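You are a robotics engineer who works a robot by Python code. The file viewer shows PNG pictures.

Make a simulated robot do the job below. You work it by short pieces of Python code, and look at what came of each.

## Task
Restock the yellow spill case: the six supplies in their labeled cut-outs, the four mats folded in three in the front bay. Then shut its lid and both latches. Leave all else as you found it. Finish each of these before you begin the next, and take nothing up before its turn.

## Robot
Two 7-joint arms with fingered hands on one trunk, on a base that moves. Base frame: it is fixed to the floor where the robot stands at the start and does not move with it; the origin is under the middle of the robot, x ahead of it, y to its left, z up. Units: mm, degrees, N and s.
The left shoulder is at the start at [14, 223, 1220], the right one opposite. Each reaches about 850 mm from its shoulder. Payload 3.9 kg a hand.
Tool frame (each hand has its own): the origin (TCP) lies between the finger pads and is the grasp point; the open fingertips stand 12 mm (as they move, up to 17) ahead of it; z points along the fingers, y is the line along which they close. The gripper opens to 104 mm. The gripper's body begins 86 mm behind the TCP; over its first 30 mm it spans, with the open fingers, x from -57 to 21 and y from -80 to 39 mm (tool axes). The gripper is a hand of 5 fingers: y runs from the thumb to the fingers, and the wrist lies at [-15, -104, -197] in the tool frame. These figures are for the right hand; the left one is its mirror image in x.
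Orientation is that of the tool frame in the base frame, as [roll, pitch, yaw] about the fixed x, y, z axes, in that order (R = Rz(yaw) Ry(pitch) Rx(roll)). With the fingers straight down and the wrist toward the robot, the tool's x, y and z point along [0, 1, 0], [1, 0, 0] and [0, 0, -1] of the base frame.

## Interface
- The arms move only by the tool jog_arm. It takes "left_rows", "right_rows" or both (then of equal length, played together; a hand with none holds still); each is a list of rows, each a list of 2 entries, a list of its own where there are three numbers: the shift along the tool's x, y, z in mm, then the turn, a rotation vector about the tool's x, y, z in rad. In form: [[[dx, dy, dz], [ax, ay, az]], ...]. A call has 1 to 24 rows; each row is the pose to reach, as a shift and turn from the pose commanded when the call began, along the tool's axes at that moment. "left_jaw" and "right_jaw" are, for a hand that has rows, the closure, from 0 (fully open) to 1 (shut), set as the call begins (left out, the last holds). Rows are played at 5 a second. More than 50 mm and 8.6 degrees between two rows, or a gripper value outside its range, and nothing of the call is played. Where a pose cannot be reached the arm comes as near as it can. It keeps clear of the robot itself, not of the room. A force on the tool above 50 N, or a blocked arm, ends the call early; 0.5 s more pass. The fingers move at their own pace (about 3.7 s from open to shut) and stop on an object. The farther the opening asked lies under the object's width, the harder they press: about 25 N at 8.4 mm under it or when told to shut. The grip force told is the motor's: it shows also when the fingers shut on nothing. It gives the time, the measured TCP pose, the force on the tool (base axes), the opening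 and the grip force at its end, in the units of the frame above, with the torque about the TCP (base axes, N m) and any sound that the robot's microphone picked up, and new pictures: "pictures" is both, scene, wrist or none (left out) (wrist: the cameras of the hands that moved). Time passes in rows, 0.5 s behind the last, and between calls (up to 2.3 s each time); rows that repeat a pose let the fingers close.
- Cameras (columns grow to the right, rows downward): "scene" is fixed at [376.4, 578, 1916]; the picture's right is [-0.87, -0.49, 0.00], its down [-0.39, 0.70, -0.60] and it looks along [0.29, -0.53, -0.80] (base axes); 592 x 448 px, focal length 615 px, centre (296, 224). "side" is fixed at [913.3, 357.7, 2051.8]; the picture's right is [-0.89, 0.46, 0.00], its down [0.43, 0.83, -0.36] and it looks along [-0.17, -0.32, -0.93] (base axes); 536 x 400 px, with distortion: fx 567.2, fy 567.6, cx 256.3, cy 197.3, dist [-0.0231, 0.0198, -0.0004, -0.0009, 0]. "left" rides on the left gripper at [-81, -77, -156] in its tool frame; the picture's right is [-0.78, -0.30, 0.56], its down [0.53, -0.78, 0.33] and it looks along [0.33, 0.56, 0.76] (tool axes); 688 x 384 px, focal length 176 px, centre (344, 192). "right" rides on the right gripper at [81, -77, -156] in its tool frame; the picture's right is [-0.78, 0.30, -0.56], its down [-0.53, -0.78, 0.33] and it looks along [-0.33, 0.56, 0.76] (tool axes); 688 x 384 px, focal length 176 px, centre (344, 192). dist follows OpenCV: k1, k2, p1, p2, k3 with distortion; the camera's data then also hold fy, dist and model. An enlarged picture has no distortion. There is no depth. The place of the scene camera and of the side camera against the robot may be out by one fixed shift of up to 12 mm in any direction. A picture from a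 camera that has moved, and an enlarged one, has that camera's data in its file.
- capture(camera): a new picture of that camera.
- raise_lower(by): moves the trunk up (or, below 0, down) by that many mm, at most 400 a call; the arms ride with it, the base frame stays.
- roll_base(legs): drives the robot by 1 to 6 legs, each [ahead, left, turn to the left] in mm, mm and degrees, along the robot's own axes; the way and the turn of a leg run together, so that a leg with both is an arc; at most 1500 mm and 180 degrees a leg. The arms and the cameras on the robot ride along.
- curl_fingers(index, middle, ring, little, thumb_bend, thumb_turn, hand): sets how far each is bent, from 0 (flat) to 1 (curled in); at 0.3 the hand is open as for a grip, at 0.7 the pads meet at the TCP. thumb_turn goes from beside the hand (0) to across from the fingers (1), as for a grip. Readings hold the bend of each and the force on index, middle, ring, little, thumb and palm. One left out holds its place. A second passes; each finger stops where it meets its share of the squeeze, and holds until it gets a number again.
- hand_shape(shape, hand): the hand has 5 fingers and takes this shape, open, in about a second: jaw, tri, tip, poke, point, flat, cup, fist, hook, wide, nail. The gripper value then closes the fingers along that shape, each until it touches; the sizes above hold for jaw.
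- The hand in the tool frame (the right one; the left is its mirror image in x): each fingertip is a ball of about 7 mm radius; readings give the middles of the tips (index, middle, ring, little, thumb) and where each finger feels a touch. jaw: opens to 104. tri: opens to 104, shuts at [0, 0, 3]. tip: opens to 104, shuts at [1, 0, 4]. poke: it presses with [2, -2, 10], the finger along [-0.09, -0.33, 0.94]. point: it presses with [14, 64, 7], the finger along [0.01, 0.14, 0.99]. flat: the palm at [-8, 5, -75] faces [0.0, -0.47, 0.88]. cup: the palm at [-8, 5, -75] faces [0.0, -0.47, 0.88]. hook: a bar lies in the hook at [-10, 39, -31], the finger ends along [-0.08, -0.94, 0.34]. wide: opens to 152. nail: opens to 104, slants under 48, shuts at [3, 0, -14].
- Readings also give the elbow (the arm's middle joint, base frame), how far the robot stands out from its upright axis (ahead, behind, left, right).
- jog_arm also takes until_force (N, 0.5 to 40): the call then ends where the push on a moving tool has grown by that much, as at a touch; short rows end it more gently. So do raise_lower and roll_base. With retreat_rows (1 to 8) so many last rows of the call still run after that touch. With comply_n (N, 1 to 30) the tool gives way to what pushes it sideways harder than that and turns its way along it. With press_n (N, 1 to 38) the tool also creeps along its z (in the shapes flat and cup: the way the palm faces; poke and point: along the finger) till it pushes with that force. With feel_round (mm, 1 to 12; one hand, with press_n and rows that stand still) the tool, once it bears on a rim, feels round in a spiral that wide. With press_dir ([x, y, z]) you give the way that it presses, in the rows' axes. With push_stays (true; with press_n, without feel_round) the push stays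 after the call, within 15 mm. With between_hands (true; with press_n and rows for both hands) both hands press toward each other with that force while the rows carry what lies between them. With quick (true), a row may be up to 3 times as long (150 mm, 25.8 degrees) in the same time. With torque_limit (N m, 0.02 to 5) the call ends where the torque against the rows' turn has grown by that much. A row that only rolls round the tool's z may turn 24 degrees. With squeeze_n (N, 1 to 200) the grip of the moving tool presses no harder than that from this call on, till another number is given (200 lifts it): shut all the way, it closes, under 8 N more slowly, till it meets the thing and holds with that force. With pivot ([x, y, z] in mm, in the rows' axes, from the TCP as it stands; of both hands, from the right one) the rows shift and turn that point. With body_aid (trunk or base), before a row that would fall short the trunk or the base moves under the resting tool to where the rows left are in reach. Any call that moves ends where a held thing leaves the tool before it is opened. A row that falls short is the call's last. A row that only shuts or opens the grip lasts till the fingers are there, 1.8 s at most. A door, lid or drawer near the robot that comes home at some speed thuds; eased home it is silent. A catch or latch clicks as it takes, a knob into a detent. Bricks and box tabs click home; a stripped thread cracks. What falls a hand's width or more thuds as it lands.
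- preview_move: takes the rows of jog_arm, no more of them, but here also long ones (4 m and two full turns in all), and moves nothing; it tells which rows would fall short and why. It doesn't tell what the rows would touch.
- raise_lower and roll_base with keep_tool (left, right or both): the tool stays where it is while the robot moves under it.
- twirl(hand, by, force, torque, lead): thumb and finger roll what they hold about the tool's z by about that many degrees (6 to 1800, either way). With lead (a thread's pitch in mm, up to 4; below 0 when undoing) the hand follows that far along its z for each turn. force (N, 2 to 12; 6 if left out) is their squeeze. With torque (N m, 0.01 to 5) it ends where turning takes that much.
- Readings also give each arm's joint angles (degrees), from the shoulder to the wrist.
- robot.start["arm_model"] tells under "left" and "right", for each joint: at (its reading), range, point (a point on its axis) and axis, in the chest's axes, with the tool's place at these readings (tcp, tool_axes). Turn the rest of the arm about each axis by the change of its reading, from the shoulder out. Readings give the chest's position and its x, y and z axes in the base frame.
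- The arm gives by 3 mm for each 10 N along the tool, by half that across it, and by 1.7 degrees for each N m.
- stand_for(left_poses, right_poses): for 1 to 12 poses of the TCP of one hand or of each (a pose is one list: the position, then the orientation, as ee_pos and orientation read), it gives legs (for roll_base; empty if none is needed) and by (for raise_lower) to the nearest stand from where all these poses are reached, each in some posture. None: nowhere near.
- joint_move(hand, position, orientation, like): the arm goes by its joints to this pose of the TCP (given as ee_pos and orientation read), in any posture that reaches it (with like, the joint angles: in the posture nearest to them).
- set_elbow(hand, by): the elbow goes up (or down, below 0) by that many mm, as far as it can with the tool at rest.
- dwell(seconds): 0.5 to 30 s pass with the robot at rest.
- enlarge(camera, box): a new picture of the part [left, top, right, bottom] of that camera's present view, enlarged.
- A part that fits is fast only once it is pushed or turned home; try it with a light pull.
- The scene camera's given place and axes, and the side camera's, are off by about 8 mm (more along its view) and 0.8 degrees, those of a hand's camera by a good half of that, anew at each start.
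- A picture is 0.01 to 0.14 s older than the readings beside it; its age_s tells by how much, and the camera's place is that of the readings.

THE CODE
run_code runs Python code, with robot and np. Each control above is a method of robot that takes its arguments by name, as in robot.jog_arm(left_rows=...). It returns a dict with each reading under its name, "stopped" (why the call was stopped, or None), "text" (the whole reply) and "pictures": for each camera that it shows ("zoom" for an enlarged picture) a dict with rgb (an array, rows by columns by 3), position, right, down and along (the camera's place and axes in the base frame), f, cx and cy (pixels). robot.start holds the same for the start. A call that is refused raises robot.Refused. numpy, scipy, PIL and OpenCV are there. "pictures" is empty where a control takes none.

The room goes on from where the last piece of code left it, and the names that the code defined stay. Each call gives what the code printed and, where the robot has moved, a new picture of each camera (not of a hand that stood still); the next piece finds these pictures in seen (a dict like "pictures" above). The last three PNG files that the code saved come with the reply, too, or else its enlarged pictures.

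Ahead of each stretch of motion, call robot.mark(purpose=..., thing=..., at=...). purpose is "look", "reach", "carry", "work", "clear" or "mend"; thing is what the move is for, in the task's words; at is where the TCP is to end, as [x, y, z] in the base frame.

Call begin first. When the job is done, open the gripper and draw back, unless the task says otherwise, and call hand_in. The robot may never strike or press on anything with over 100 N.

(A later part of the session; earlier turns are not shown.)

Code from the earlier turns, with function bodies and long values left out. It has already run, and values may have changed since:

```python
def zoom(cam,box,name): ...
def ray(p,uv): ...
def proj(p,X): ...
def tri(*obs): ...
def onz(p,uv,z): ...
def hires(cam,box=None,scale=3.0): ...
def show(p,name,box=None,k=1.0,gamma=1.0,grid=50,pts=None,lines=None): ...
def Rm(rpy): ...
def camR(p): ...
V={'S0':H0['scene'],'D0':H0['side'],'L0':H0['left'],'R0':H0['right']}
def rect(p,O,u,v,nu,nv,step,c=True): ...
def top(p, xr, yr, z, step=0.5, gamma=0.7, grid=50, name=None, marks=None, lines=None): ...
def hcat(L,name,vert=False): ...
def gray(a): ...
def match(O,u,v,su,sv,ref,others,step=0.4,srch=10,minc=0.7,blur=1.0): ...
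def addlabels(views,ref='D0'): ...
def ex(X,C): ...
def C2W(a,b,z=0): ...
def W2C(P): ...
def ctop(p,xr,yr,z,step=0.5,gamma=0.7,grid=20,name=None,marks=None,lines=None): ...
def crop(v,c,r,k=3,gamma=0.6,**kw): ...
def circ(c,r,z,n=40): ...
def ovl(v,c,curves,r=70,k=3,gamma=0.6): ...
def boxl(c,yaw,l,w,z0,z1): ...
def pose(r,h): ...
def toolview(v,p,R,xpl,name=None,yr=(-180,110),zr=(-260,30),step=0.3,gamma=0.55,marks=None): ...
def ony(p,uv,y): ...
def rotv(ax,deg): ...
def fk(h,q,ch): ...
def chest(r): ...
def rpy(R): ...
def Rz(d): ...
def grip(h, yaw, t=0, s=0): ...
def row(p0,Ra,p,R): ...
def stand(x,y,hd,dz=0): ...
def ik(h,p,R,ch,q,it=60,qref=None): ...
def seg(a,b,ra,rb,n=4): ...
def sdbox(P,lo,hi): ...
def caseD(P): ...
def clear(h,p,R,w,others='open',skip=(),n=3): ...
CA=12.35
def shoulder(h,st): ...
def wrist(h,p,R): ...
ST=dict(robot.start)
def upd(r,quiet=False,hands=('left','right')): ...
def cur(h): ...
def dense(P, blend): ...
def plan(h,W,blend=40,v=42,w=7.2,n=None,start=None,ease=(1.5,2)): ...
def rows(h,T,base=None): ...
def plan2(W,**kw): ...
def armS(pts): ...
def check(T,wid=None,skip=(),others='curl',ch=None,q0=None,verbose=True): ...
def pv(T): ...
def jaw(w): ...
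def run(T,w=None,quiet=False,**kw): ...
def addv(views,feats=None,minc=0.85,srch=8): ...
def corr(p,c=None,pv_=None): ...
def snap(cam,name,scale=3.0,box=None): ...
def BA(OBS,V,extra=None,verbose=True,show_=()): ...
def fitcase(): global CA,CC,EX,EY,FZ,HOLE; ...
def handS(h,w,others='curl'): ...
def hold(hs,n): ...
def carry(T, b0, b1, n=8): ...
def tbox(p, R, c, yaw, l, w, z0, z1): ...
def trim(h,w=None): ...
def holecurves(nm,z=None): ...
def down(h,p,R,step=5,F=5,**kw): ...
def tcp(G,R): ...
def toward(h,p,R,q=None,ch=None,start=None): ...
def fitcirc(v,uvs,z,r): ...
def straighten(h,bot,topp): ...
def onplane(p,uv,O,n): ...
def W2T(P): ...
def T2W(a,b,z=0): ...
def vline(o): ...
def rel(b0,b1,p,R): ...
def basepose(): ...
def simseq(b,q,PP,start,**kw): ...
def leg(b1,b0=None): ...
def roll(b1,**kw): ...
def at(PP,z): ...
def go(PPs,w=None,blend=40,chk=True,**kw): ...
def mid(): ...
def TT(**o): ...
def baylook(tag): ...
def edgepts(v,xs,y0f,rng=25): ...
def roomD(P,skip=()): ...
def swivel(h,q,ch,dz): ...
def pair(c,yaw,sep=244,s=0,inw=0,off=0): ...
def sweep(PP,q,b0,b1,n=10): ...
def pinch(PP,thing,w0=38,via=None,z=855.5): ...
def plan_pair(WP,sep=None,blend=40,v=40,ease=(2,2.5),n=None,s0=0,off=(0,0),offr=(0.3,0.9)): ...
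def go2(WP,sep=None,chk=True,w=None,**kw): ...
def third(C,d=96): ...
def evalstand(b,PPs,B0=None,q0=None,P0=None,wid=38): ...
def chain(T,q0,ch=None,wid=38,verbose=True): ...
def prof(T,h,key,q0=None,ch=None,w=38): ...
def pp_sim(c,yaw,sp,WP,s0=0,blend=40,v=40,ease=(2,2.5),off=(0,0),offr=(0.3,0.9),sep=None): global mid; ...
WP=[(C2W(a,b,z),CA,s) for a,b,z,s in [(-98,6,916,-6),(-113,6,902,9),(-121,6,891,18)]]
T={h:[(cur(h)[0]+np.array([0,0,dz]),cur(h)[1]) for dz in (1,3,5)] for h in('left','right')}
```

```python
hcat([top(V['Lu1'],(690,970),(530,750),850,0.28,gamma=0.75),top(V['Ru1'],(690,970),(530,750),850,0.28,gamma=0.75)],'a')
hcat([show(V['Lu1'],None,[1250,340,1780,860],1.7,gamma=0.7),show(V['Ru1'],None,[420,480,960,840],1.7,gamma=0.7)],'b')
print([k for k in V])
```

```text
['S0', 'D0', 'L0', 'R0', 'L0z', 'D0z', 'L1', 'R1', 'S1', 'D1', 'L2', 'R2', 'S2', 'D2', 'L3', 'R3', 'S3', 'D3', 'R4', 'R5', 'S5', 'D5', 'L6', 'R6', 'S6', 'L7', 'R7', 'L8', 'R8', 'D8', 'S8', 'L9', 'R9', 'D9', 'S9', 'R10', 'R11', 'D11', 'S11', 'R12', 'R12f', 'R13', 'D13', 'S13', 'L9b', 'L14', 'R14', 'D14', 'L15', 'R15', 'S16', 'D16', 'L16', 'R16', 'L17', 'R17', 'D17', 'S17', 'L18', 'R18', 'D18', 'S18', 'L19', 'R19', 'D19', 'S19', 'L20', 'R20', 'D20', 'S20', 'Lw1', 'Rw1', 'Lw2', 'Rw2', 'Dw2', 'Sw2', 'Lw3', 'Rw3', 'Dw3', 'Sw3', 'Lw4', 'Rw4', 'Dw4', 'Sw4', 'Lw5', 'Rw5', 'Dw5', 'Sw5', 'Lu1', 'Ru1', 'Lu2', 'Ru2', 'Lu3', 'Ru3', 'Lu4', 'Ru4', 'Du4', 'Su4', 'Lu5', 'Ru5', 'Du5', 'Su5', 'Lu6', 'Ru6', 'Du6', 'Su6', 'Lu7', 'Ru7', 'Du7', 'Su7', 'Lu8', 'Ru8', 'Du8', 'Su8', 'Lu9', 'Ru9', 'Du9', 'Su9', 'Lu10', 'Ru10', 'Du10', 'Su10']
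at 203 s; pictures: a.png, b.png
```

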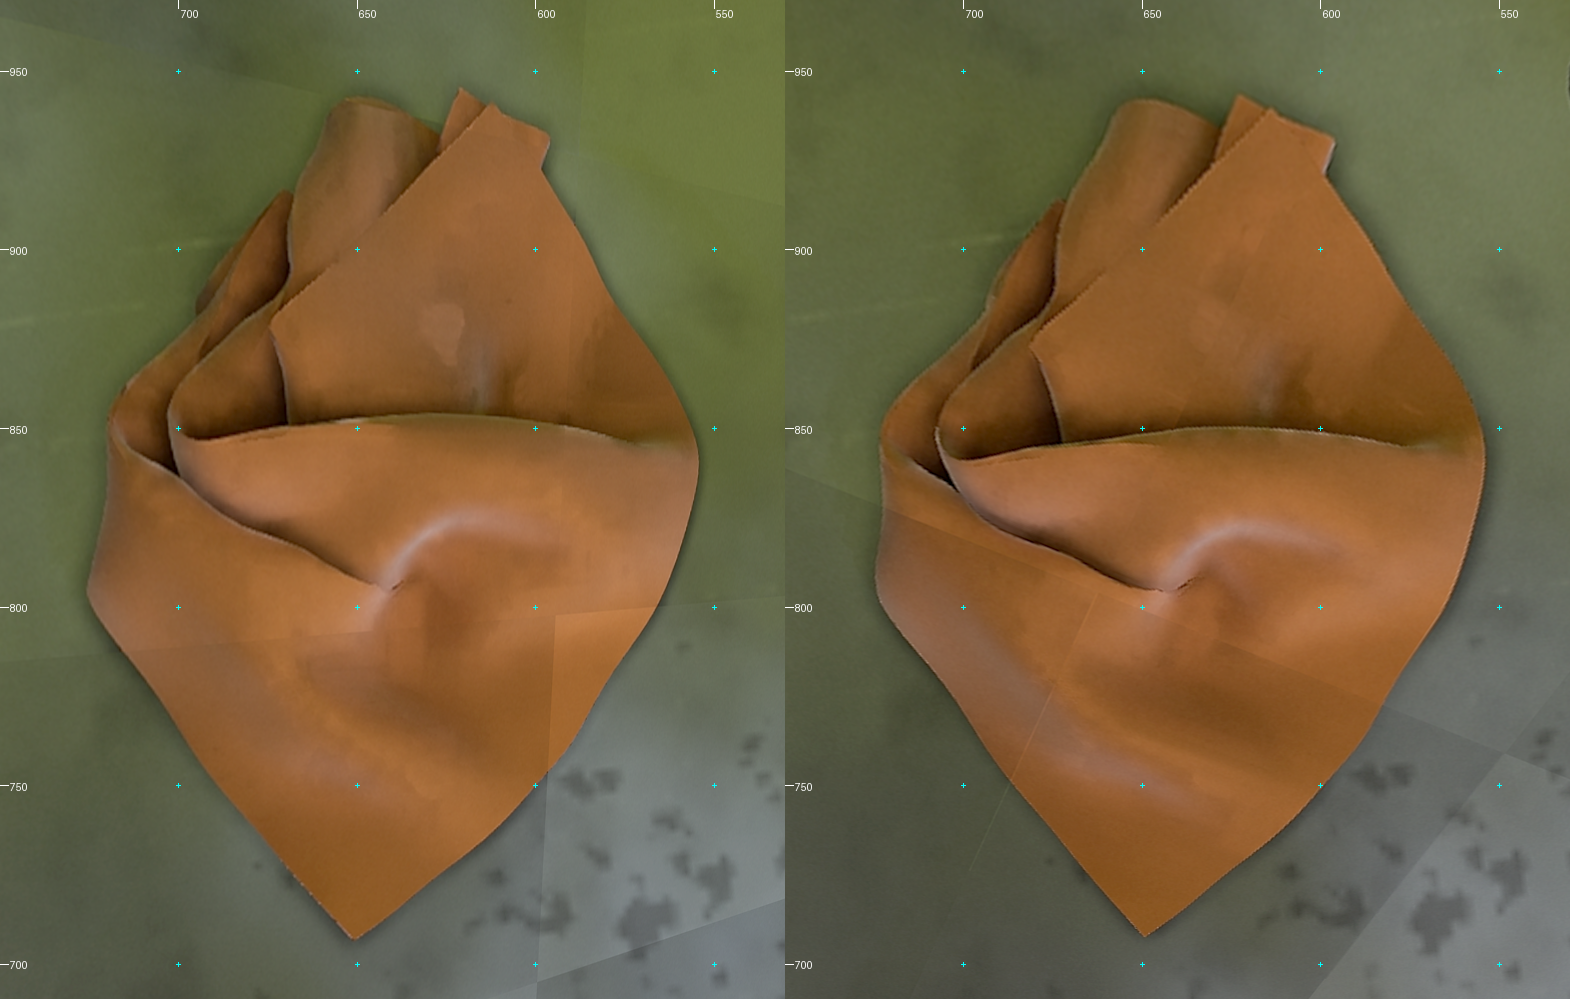

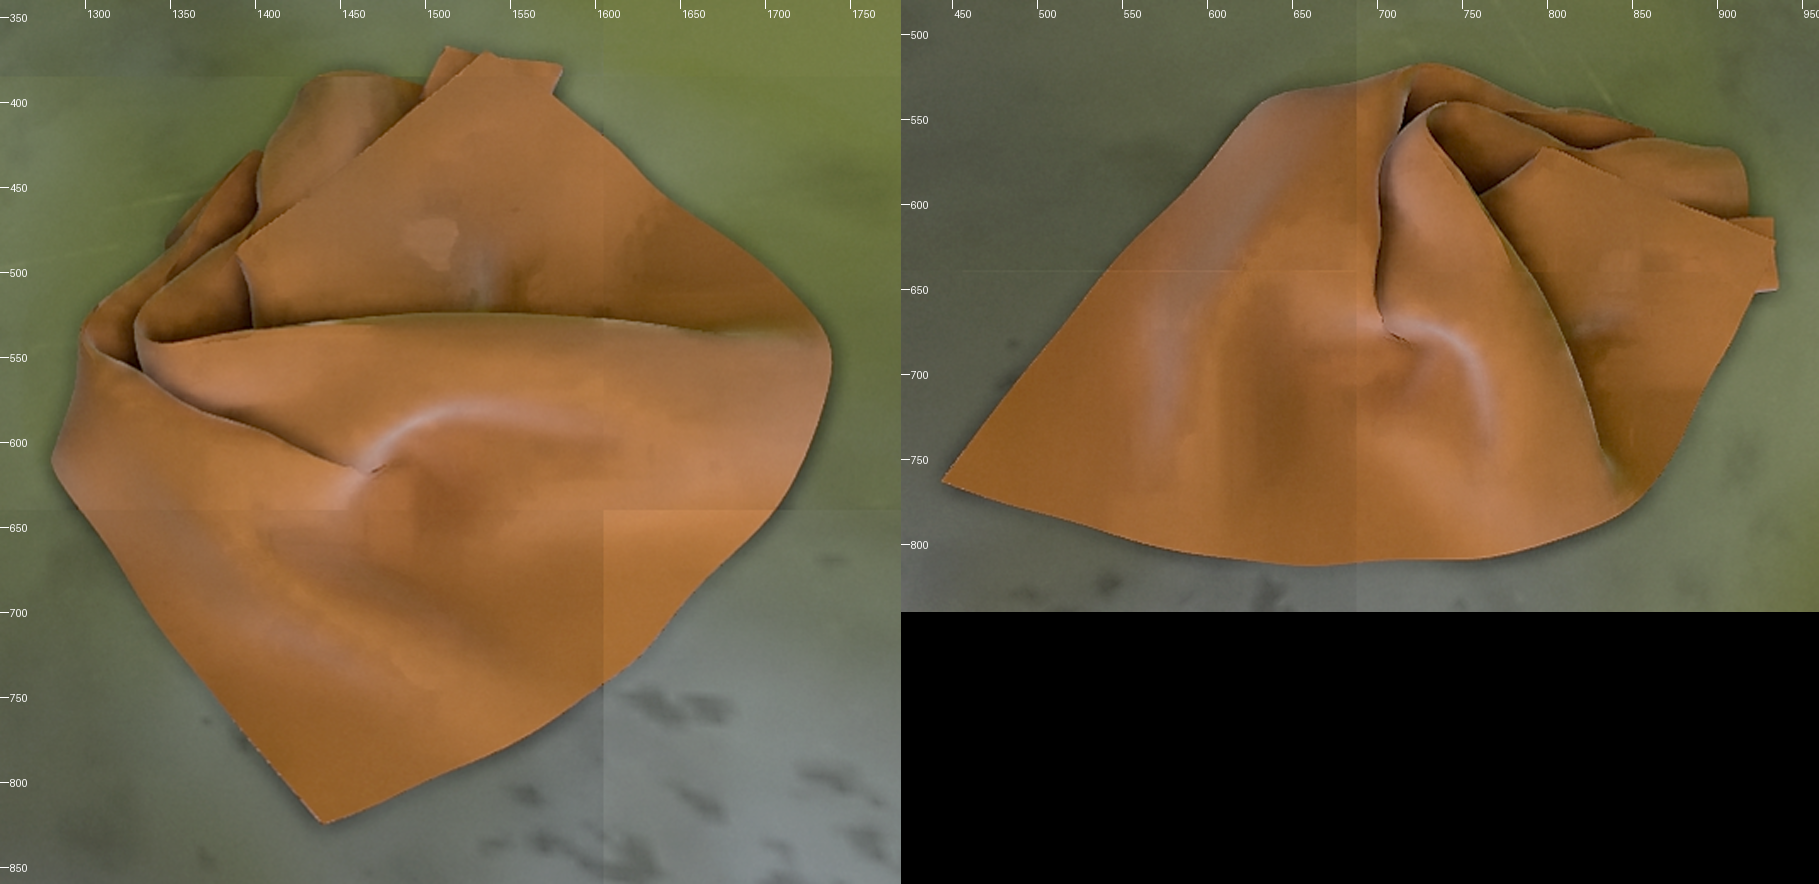

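```python
print('A',TT(Lu1=(1441,824),Ru1=(444,763)))
print('B',TT(Lu1=(1538,371),Ru1=(933,622)),'C',TT(Lu1=(1513,367),Ru1=(932,608)),'kink',TT(Lu1=(1390,487),Ru1=(797,567)),'dent',TT(Lu1=(1466,618),Ru1=(705,673)))
u=lambda d:np.array([np.cos(np.radians(d)),np.sin(np.radians(d)),0])
A=np.array(TT(Lu1=(1441,824),Ru1=(444,763))[0]);pA=A+22*u(-50)+28*u(40);print(pA)
B=basepose();q0={h:ST[h+'_joint angles'] for h in('left','right')}
for Bo in [(172,410,7),(180,440,7),(185,470,10)]:
    print(Bo,W2T(np.array([Bo[0],Bo[1],0]))[:2]);ch=stand(*Bo);st={h:rel(B,Bo,*cur(h)) for h in q0}
    T={'left':plan('left',[(np.r_[pA[:2],905],grip('left',40)),(np.r_[pA[:2],855],grip('left',40))],start=st['left']),'right':[st['right']]}
    q1=check(T,ch=ch,q0=q0)
    hp=np.r_[Bo[:2],0]+Rz(Bo[2])@np.array([500,110,1235.])
    T={'left':plan('left',[(np.r_[pA[:2]+[-5,0],1000],grip('left',35)),(hp,grip('left',Bo[2]+5))],start=T['left'][-1],n=12)}
    for t in(-50,-70,-90):
        T['right']=plan('right',[(hp+Rz(Bo[2])@np.array([-10,-70,-260.]),grip('right',Bo[2],t))],start=st['right'],n=12)
        print(' t',t);q2=check(T,ch=ch,q0=q1)
    sweep({h:cur(h) for h in q0},q0,B,Bo)
```

```text
A ([706.8, 650.2, 844.5], [45.1, 684.7, 844.5], [0.1, 0.1])
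B ([930.7, 613.3, 863.9], [256.2, 601.5, 863.9], [0.1, 0.1]) C ([935.3, 622.3, 863.7], [262.6, 609.3, 863.7], [0.3, 0.3]) kink ([859.6, 671.6, 888.1], [199.0, 673.5, 888.1], [0.4, 0.4]) dent ([803.4, 641.4, 855.0], [137.7, 655.8, 855.0], [0.1, 0.1])
[742.4 651.3 844.5]
(172, 410, 7) [-226.6  761. ]
left n 10 ikerr 0.2 q [  79.   25. -103.   75.   45.  -72.   99.] elbow [ 441.  787. 1156.] [((2, 9), 'table'), ((243, 9), 'bwall'), ((260, 0), 'lw'), ((272, 0), 'front'), ((291, 0), 'foam')]
right n 1 ikerr 0.0 q [  76.   57.  -69.   93. -112.   65. -156.] elbow [ 435.  -48. 1178.] [((62, 0), 'lw'), ((119, 0), 'gran'), ((129, 0), 'gloves'), ((139, 0), 'foam'), ((139, 0), 'lid')]
arm-arm 27
 t -50
left n 12 ikerr 0.0 q [115.  32. -83.  97.  78. -94.  68.] elbow [ 400.  820. 1340.] [((19, 0), 'table'), ((243, 0), 'bwall'), ((256, 8), 'panel'), ((346, 0), 'lw'), ((364, 0), 'lid')]
right n 12 ikerr 0.0 q [  51.   32.  -64.  107. -144.   45.  -91.] elbow [ 457.   60. 1044.] [((63, 0), 'lw'), ((81, 11), 'latchL'), ((95, 11), 'front'), ((116, 11), 'table'), ((126, 0), 'gran')]
arm-arm 130
 t -70
left n 12 ikerr 0.0 q [115.  32. -83.  97.  78. -94.  68.] elbow [ 400.  820. 1340.] [((19, 0), 'table'), ((243, 0), 'bwall'), ((256, 8), 'panel'), ((346, 0), 'lw'), ((364, 0), 'lid')]
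right n 12 ikerr 0.0 q [  38.   33.  -56.  103. -138.   24.  -95.] elbow [ 414.   51. 1001.] [((63, 0), 'lw'), ((71, 11), 'latchL'), ((76, 9), 'front'), ((99, 11), 'table'), ((126, 0), 'gran')]
arm-arm 165
 t -90
left n 12 ikerr 0.0 q [115.  32. -83.  97.  78. -94.  68.] elbow [ 400.  820. 1340.] [((19, 0), 'table'), ((243, 0), 'bwall'), ((256, 8), 'panel'), ((346, 0), 'lw'), ((364, 0), 'lid')]
right n 12 ikerr 0.1 q [  26.   26.  -46.   94.  -75.   11. -159.] elbow [370.  77. 956.] [((48, 9), 'front'), ((48, 9), 'lw'), ((55, 9), 'latchL'), ((62, 11), 'table'), ((126, 0), 'gran')]
arm-arm 203
 sweep left [(62, 'lw'), (80, 'front'), (93, 'latchL')]
 sweep right [(62, 'lw'), (79, 'front'), (82, 'wall')]
(180, 440, 7) [-214.9  789.7]
left n 9 ikerr 0.0 q [  79.   22. -103.   77.   45.  -75.  102.] elbow [ 456.  803. 1155.] [((2, 8), 'table'), ((243, 8), 'bwall'), ((277, 0), 'lw'), ((286, 6), 'panel'), ((292, 0), 'front')]
right n 1 ikerr 0.0 q [  76.   57.  -69.   93. -112.   65. -156.] elbow [ 443.  -18. 1178.] [((71, 0), 'lw'), ((125, 0), 'gran'), ((131, 0), 'lid'), ((139, 0), 'back'), ((144, 0), 'foam')]
arm-arm 27
 t -50
left n 12 ikerr 0.0 q [115.  32. -83.  97.  78. -94.  68.] elbow [ 409.  850. 1339.] [((18, 0), 'table'), ((235, 9), 'panel'), ((243, 0), 'bwall'), ((346, 0), 'lw'), ((364, 0), 'lid')]
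right n 12 ikerr 0.0 q [  51.   32.  -64.  107. -144.   45.  -91.] elbow [ 465.   90. 1044.] [((77, 0), 'lw'), ((77, 11), 'latchL'), ((91, 11), 'front'), ((116, 11), 'table'), ((133, 0), 'gran')]
arm-arm 113
 t -70
left n 12 ikerr 0.0 q [115.  32. -83.  97.  78. -94.  68.] elbow [ 409.  850. 1339.] [((18, 0), 'table'), ((235, 9), 'panel'), ((243, 0), 'bwall'), ((346, 0), 'lw'), ((364, 0), 'lid')]
right n 12 ikerr 0.0 q [  38.   33.  -56.  103. -138.   24.  -95.] elbow [ 422.   81. 1001.] [((74, 10), 'latchL'), ((76, 0), 'lw'), ((78, 10), 'front'), ((99, 11), 'table'), ((133, 0), 'gran')]
arm-arm 148
 t -90
left n 12 ikerr 0.0 q [115.  32. -83.  97.  78. -94.  68.] elbow [ 409.  850. 1339.] [((18, 0), 'table'), ((235, 9), 'panel'), ((243, 0), 'bwall'), ((346, 0), 'lw'), ((364, 0), 'lid')]
right n 12 ikerr 0.1 q [  26.   26.  -46.   94.  -75.   11. -159.] elbow [378. 107. 956.] [((58, 8), 'front'), ((58, 8), 'lw'), ((60, 11), 'table'), ((67, 9), 'latchL'), ((133, 0), 'gran')]
arm-arm 182
 sweep left [(62, 'lw'), (80, 'front'), (93, 'latchL')]
 sweep right [(61, 'lw'), (79, 'front'), (82, 'wall')]
(185, 470, 10) [-206.1  818.8]
left n 8 ikerr 0.2 q [  79.   14. -103.   73.   45.  -76.  103.] elbow [ 459.  807. 1151.] [((2, 7), 'table'), ((243, 7), 'bwall'), ((282, 5), 'panel'), ((309, 0), 'lw'), ((330, 0), 'front')]
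right n 1 ikerr 0.0 q [  76.   57.  -69.   93. -112.   65. -156.] elbow [ 471.   26. 1178.] [((110, 0), 'lw'), ((130, 0), 'lid'), ((146, 0), 'back'), ((154, 0), 'gran'), ((169, 0), 'foam')]
arm-arm 25
 t -50
left n 12 ikerr 0.0 q [114.  32. -82.  97.  77. -95.  68.] elbow [ 393.  891. 1337.] [((18, 0), 'table'), ((191, 11), 'panel'), ((243, 0), 'bwall'), ((346, 0), 'lw'), ((364, 0), 'lid')]
right n 12 ikerr 0.0 q [  51.   32.  -64.  107. -144.   45.  -91.] elbow [ 488.  135. 1044.] [((78, 11), 'latchL'), ((81, 11), 'front'), ((81, 11), 'lw'), ((116, 11), 'table'), ((137, 0), 'lid')]
arm-arm 82
 t -70
left n 12 ikerr 0.0 q [114.  32. -82.  97.  77. -95.  68.] elbow [ 393.  891. 1337.] [((18, 0), 'table'), ((191, 11), 'panel'), ((243, 0), 'bwall'), ((346, 0), 'lw'), ((364, 0), 'lid')]
right n 12 ikerr 0.0 q [  38.   33.  -56.  103. -138.   24.  -95.] elbow [ 445.  124. 1001.] [((71, 10), 'latchL'), ((80, 10), 'front'), ((80, 10), 'lw'), ((99, 11), 'table'), ((137, 0), 'lid')]
arm-arm 110
 t -90
left n 12 ikerr 0.0 q [114.  32. -82.  97.  77. -95.  68.] elbow [ 393.  891. 1337.] [((18, 0), 'table'), ((191, 11), 'panel'), ((243, 0), 'bwall'), ((346, 0), 'lw'), ((364, 0), 'lid')]
right n 12 ikerr 0.1 q [  26.   26.  -46.   94.  -75.   11. -159.] elbow [400. 147. 956.] [((59, 11), 'table'), ((67, 9), 'front'), ((67, 9), 'lw'), ((72, 9), 'latchL'), ((137, 0), 'lid')]
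arm-arm 139
 sweep left [(62, 'lw'), (80, 'front'), (93, 'latchL')]
 sweep right [(61, 'lw'), (79, 'front'), (82, 'wall')]
at 203 s; pictures: none, as the robot has not moved
```

```python
Bo=(182,450,7)
robot.mark(purpose='reach',thing='orange mat',at=[float(pA[0]),float(pA[1]),853])
r=roll(Bo)
if not r['stopped']:
    PA={'left':(np.r_[pA[:2],0],grip('left',40))}
    via={'left':(np.r_[pA[:2]+[-14,-50],965],grip('left',34))}
    r=pinch(PA,'orange mat',w0=32,via=[via])
snap('left','Lo1');snap('right','Ro1')
hcat([show(V['Lo1'],None,[700,200,1700,1000],0.85,gamma=0.65),show(V['Ro1'],None,[0,0,1000,800],0.85,gamma=0.65)],'a')
```

```text
t 205.9 stopped: None
  left [696.8, 451.1, 1025.3] [-179.9, -0.1, 109.4] F [0.0, 0.6, -1.0] w 28.4 g 0.1 ff [0.0, 0.0, 0.0, 0.0, 0.1, 0.0] q [94.5, 3.9, -93.9, 85.9, 57.1, -89.9, 95.4] el [493.0, 717.0, 1240.0]
  right [775.4, 226.1, 1024.7] [-179.9, -0.1, 109.6] F [-0.4, 0.3, -0.3] w 31.0 g 0.1 ff [0.1, 0.0, 0.0, 0.0, 0.0, 0.1] q [76.3, 56.8, -69.1, 93.5, -111.8, 64.8, -155.9] el [443.0, -6.0, 1179.1]
base [182.5 451.8   6.9] [620.0, 340.0, 280.0, 560.0]
left n 11 ikerr 0.1 q [  79.   21. -103.   77.   45.  -76.  103.] elbow [ 462.  808. 1154.] [((2, 10), 'table'), ((242, 8), 'bwall'), ((281, 7), 'panel'), ((285, 0), 'lw'), ((301, 0), 'front')]
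arm-arm 25
preview: ['every row is in reach']
t 208.6 stopped: None
  left [742.2, 649.8, 855.3] [-179.8, -0.3, 129.7] F [0.1, 0.0, -0.5] w 30.2 g 0.0 ff [0.0, 0.1, 0.1, 0.0, 0.0, 0.1] q [78.9, 20.7, -102.1, 77.4, 44.3, -76.8, 102.5] el [460.0, 809.0, 1151.0]
   * left joints allow a turn about the tool's z of : [60.0, -70.0]
t 209.3 stopped: None
  left [742.9, 651.9, 853.2] [179.8, 0.3, 130.2] F [-0.8, 0.2, 3.2] w 30.6 g 0.1 ff [0.1, 0.0, 0.0, 0.0, 0.0, 0.1] q [78.5, 21.0, -102.1, 77.4, 43.4, -76.5, 103.4] el [459.0, 811.0, 1149.0]
   * left joints allow a turn about the tool's z of : [60.0, -70.0]
t 212.6 stopped: None
  left [742.9, 651.3, 853.9] [179.7, 0.4, 130.2] F [-0.5, -0.2, 3.4] w 0.0 g 24.4 ff [0.0, 0.0, 0.0, 0.0, 0.0, 0.0] q [78.5, 21.0, -102.0, 77.5, 43.3, -76.6, 103.4] el [459.0, 811.0, 1149.0]
   * left joints allow a turn about the tool's z of : [60.0, -70.0]
at 213 s; pictures: scene, right, left, side, a.png
```

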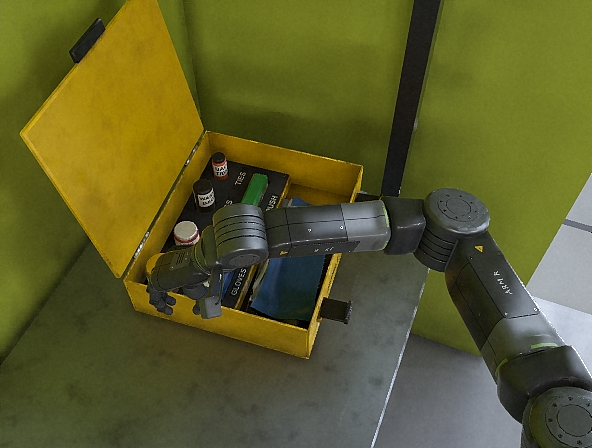

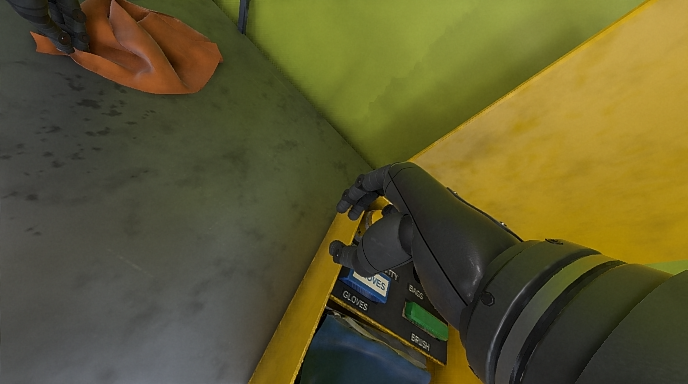

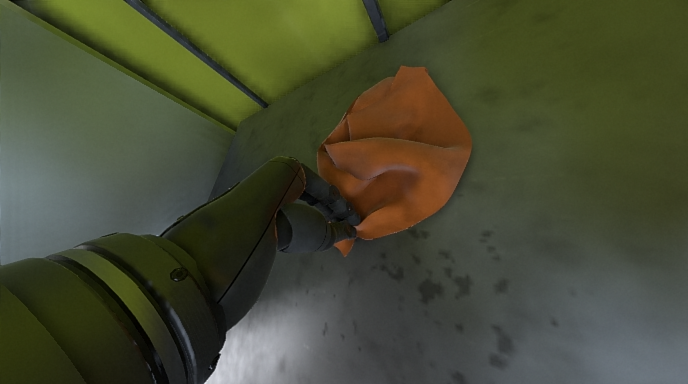

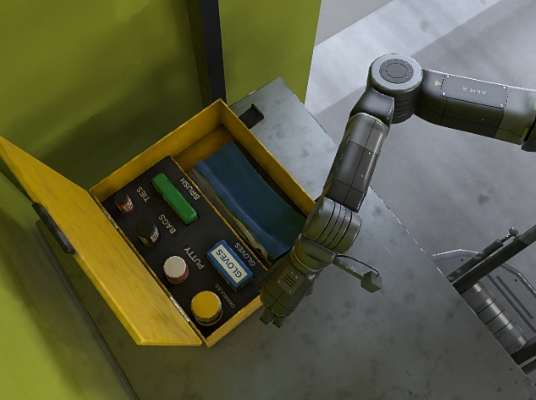

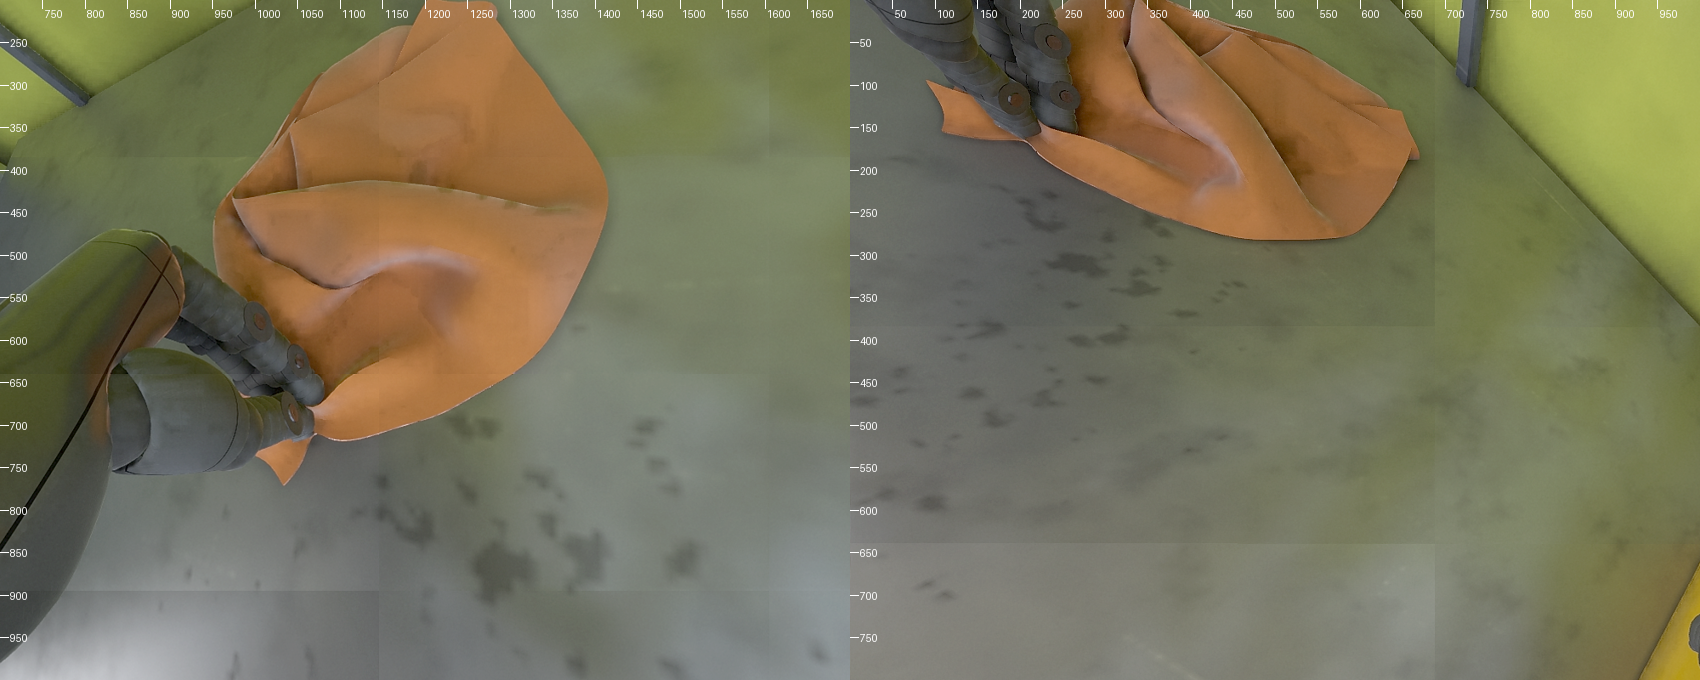

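```python
hp=np.array([705,615,1245.])
robot.mark(purpose='work',thing='orange mat',at=hp.tolist())
W={'left':[(np.r_[pA[:2]+[6,-2],1010],grip('left',34)),(hp,grip('left',12))],
   'right':[(np.array([735,310,1030.]),grip('right',14,-22)),(np.array([700,400,1000.]),grip('right',7,-55))]}
T=plan2(W,v=32,blend=50,ease=(2,3))
check(T,{'left':3,'right':60});r=pv(T)
if 'every row' in r['text']:
    r=run(T,{'right':60})
    snap('left','Lo2');snap('right','Ro2')
    hcat([show(V['Lo2'],None,[700,300,1700,1100],0.85,gamma=0.65),show(V['Ro2'],None,[0,0,1200,800],0.85,gamma=0.65)],'a')
```

```text
left n 15 ikerr 0.1 q [113.  27. -82.  86.  75. -93.  62.] elbow [ 429.  836. 1338.] [((11, 0), 'table'), ((242, 4), 'bwall'), ((250, 9), 'panel'), ((344, 0), 'lw'), ((364, 0), 'lid')]
right n 15 ikerr 0.1 q [  52.   56.  -62.  106. -106.   28. -119.] elbow [ 415.   -7. 1102.] [((80, 0), 'lw'), ((108, 14), 'front'), ((119, 14), 'latchL'), ((128, 0), 'gran'), ((128, 0), 'lid')]
arm-arm 177
preview: ['every row is in reach']
t 216.1 stopped: None
  left [705.5, 615.1, 1242.9] [-179.8, -0.2, 102.2] F [0.2, 0.4, -1.3] w 0.0 g 24.6 ff [0.0, 0.0, 0.1, 0.1, 0.0, 0.0] q [112.6, 26.4, -81.1, 85.8, 74.8, -93.9, 62.3] el [430.0, 836.0, 1335.0]
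  right [699.9, 400.6, 999.5] [-179.8, -55.0, 96.8] F [-0.2, 3.7, -0.2] w 57.6 g 0.0 ff [0.0, 0.0, 0.0, 0.0, 0.0, 0.0] q [51.8, 55.6, -61.1, 106.2, -106.6, 28.8, -118.2] el [413.0, -6.0, 1102.0]
   * left joints allow a turn about the tool's z of : [120.0, -90.0]
   * right joints allow a turn about the tool's z of : [360.0, -10.0]
at 221 s; pictures: scene, right, left, side, a.png
```

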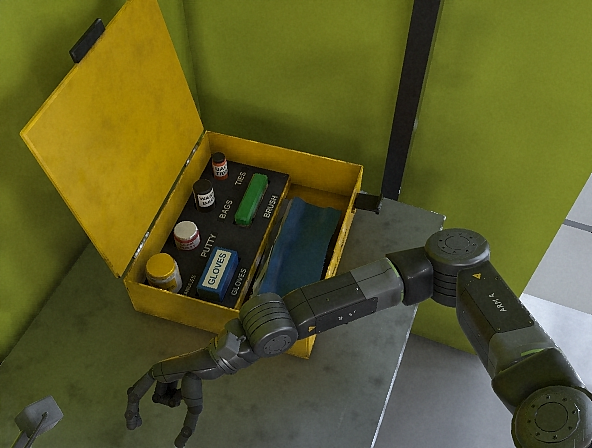

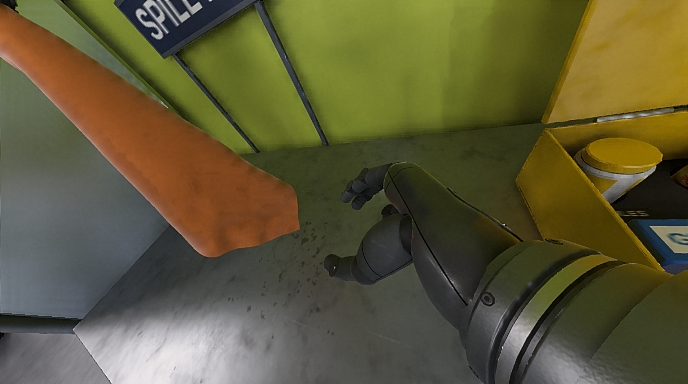

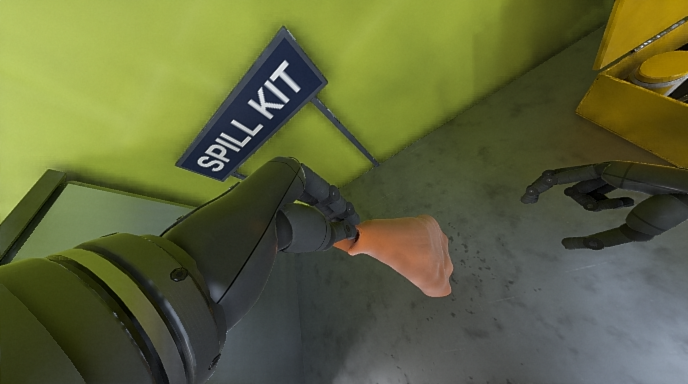

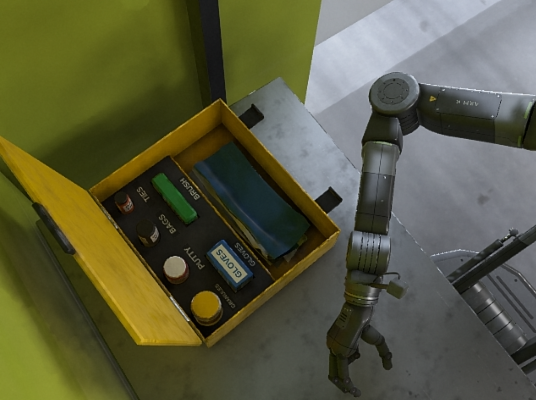

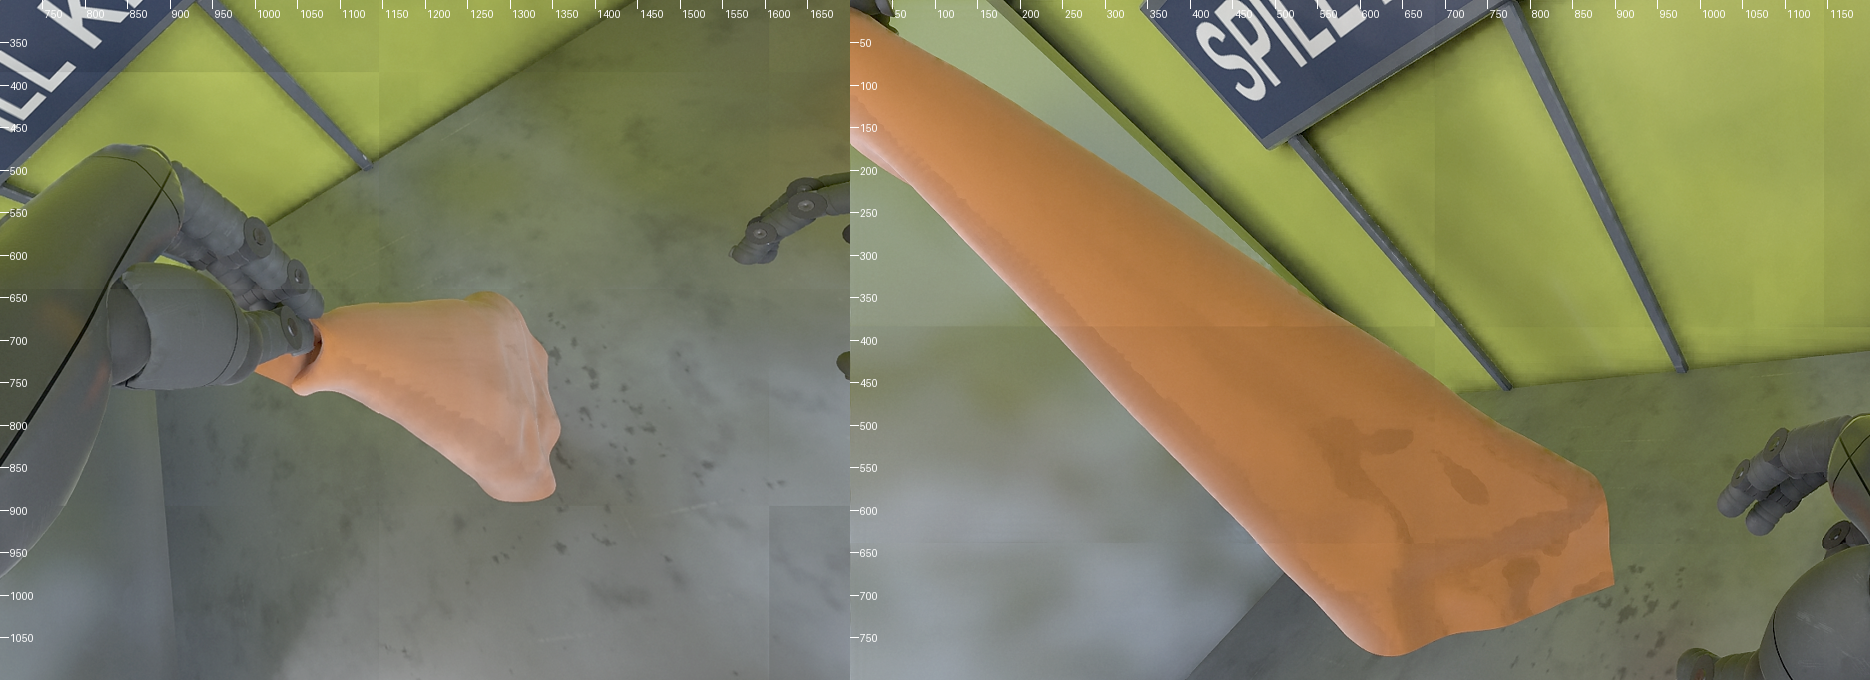

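```python
hcat([show(V['Lo2'],None,[950,600,1400,930],2.0,gamma=0.9),show(V['Ro2'],None,[450,400,950,800],1.65,gamma=0.9)],'a')
def epi(v1,uv,v2,zs):
    out=[]
    for z in zs:
        P=onz(corr(V[v1]),uv,z);c=corr(V[v2]);d=P-c['position']
        out.append((z,np.round(P[:2]).tolist(),np.round([c['cx']+c['f']*(d@c['right'])/(d@c['along']),c['cy']+c['f']*(d@c['down'])/(d@c['along'])]).tolist()))
    return out
for uv in [(897,686),(640,770),(884,570),(710,742)]:
    print(uv,epi('Ro2',uv,'Lo2',[860,880,900,920,940,960,980]))
```

```text
(897, 686) [(860, [727.0, 581.0], [1307.0, 720.0]), (880, [720.0, 563.0], [1328.0, 719.0]), (900, [714.0, 545.0], [1351.0, 718.0]), (920, [708.0, 527.0], [1378.0, 718.0]), (940, [702.0, 509.0], [1409.0, 717.0]), (960, [696.0, 491.0], [1444.0, 716.0]), (980, [690.0, 473.0], [1486.0, 714.0])]
(640, 770) [(860, [600.0, 772.0], [1143.0, 903.0]), (880, [602.0, 741.0], [1165.0, 900.0]), (900, [604.0, 711.0], [1189.0, 898.0]), (920, [607.0, 680.0], [1217.0, 894.0]), (940, [609.0, 649.0], [1249.0, 890.0]), (960, [611.0, 618.0], [1286.0, 886.0]), (980, [614.0, 588.0], [1329.0, 881.0])]
(884, 570) [(860, [825.0, 667.0], [1185.0, 645.0]), (880, [813.0, 644.0], [1204.0, 645.0]), (900, [800.0, 620.0], [1226.0, 646.0]), (920, [787.0, 596.0], [1250.0, 646.0]), (940, [775.0, 572.0], [1278.0, 646.0]), (960, [762.0, 549.0], [1311.0, 646.0]), (980, [749.0, 525.0], [1349.0, 647.0])]
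(710, 742) [(860, [639.0, 721.0], [1183.0, 849.0]), (880, [639.0, 694.0], [1205.0, 847.0]), (900, [639.0, 666.0], [1229.0, 845.0]), (920, [639.0, 639.0], [1257.0, 842.0]), (940, [638.0, 612.0], [1288.0, 839.0]), (960, [638.0, 584.0], [1324.0, 836.0]), (980, [638.0, 557.0], [1367.0, 832.0])]
at 221 s; pictures: a.png
```

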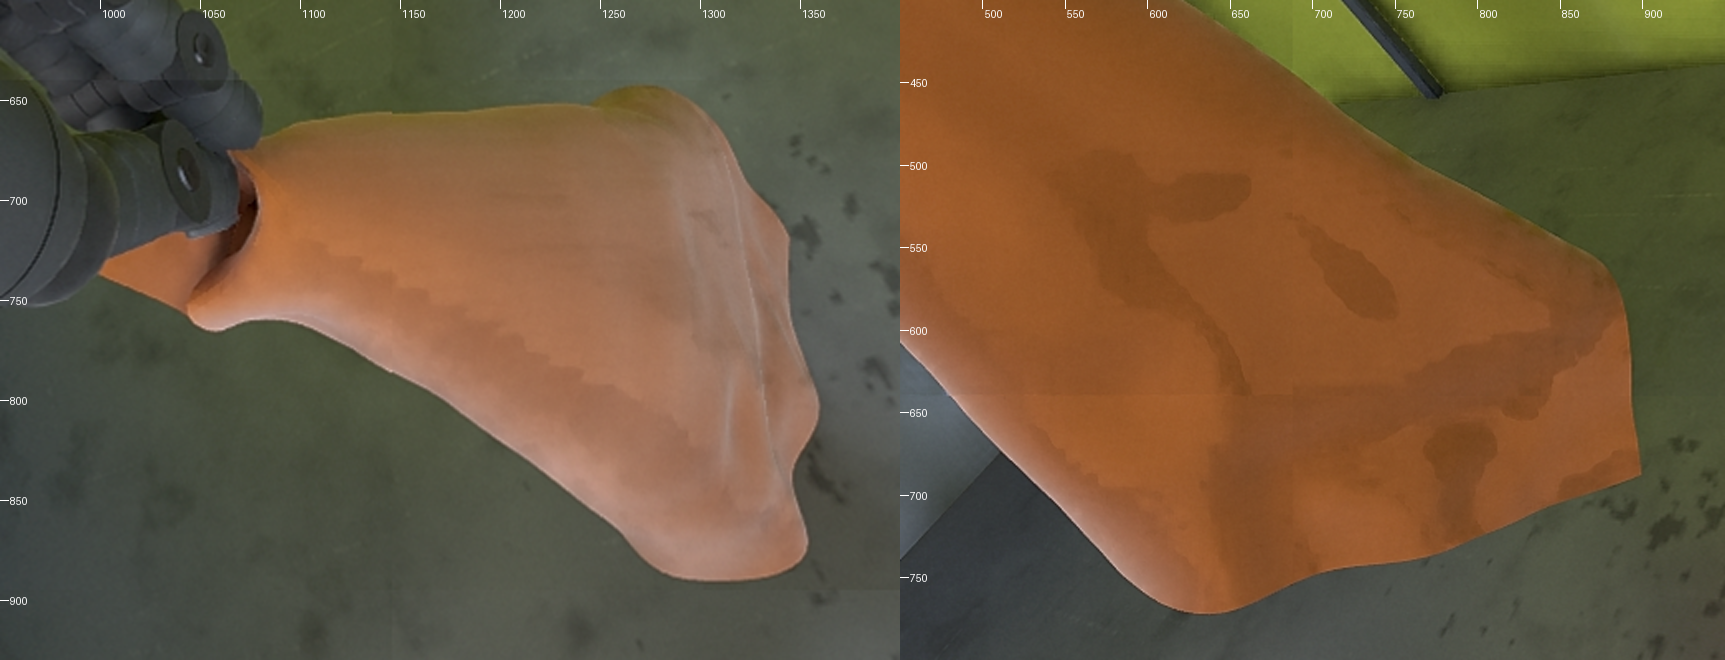

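```python
robot.mark(purpose='reach',thing='orange mat',at=[678,545,990])
W={'left':[(np.array([705,625,1255.]),grip('left',77))],'right':[(np.array([645,425,1015.]),grip('right',-15,-70))]}
T=plan2(W,v=30,w=5.5,ease=(2,3))
q=check(T,{'left':3,'right':70});r=pv(T)
T2={'right':plan('right',[(np.array([678,555,995.]),grip('right',-15,-70))],start=T['right'][-1]),'left':[T['left'][-1]]}
q2=check(T2,{'left':3,'right':70},q0=q)
P3=pair([860,560,1150],7,285,-15);T3={h:plan(h,[P3[h]],start=T2[h][-1],n=14) for h in P3}
q3=check(T3,{'left':3,'right':3},q0=q2)
```

```text
left n 15 ikerr 0.1 q [ 126.    5. -109.   59.   93. -113.  111.] elbow [ 437.  718. 1405.] [((248, 14), 'bwall'), ((260, 0), 'panel'), ((361, 0), 'table'), ((376, 14), 'lid'), ((518, 0), 'lw')]
right n 15 ikerr 0.1 q [  12.   38.  -27.  128. -162.   42.  -79.] elbow [314.  49. 963.] [((106, 3), 'front'), ((106, 3), 'lw'), ((110, 7), 'latchL'), ((113, 14), 'table'), ((189, 0), 'foam')]
arm-arm 268
preview: ['every row is in reach']
left n 1 ikerr 0.1 q [ 126.    5. -109.   59.   93. -113.  111.] elbow [ 437.  718. 1405.] [((248, 0), 'bwall'), ((361, 0), 'panel'), ((361, 0), 'table'), ((376, 0), 'lid'), ((534, 0), 'lw')]
right n 5 ikerr 10.1 q [   6.  -21.   -7.  111. -162.   53. -139.] elbow [257. 357. 918.] [((74, 1), 'table'), ((139, 0), 'latchL'), ((143, 0), 'front'), ((143, 0), 'lw'), ((232, 0), 'foam')]
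arm-arm 211
left n 14 ikerr 0.0 q [ 113.   29. -111.   73.   70.  -50.   57.] elbow [ 427.  848. 1325.] [((142, 13), 'bwall'), ((244, 13), 'panel'), ((295, 13), 'table'), ((371, 2), 'lid'), ((513, 9), 'lw')]
right n 14 ikerr 67.8 q [  73.   10.  -35.   71. -160.   83. -151.] elbow [ 540.  224. 1139.] [((62, 3), 'table'), ((97, 7), 'front'), ((97, 7), 'lw'), ((123, 7), 'latchL'), ((143, 13), 'bwall')]
arm-arm 44
at 221 s; pictures: scene, side
```

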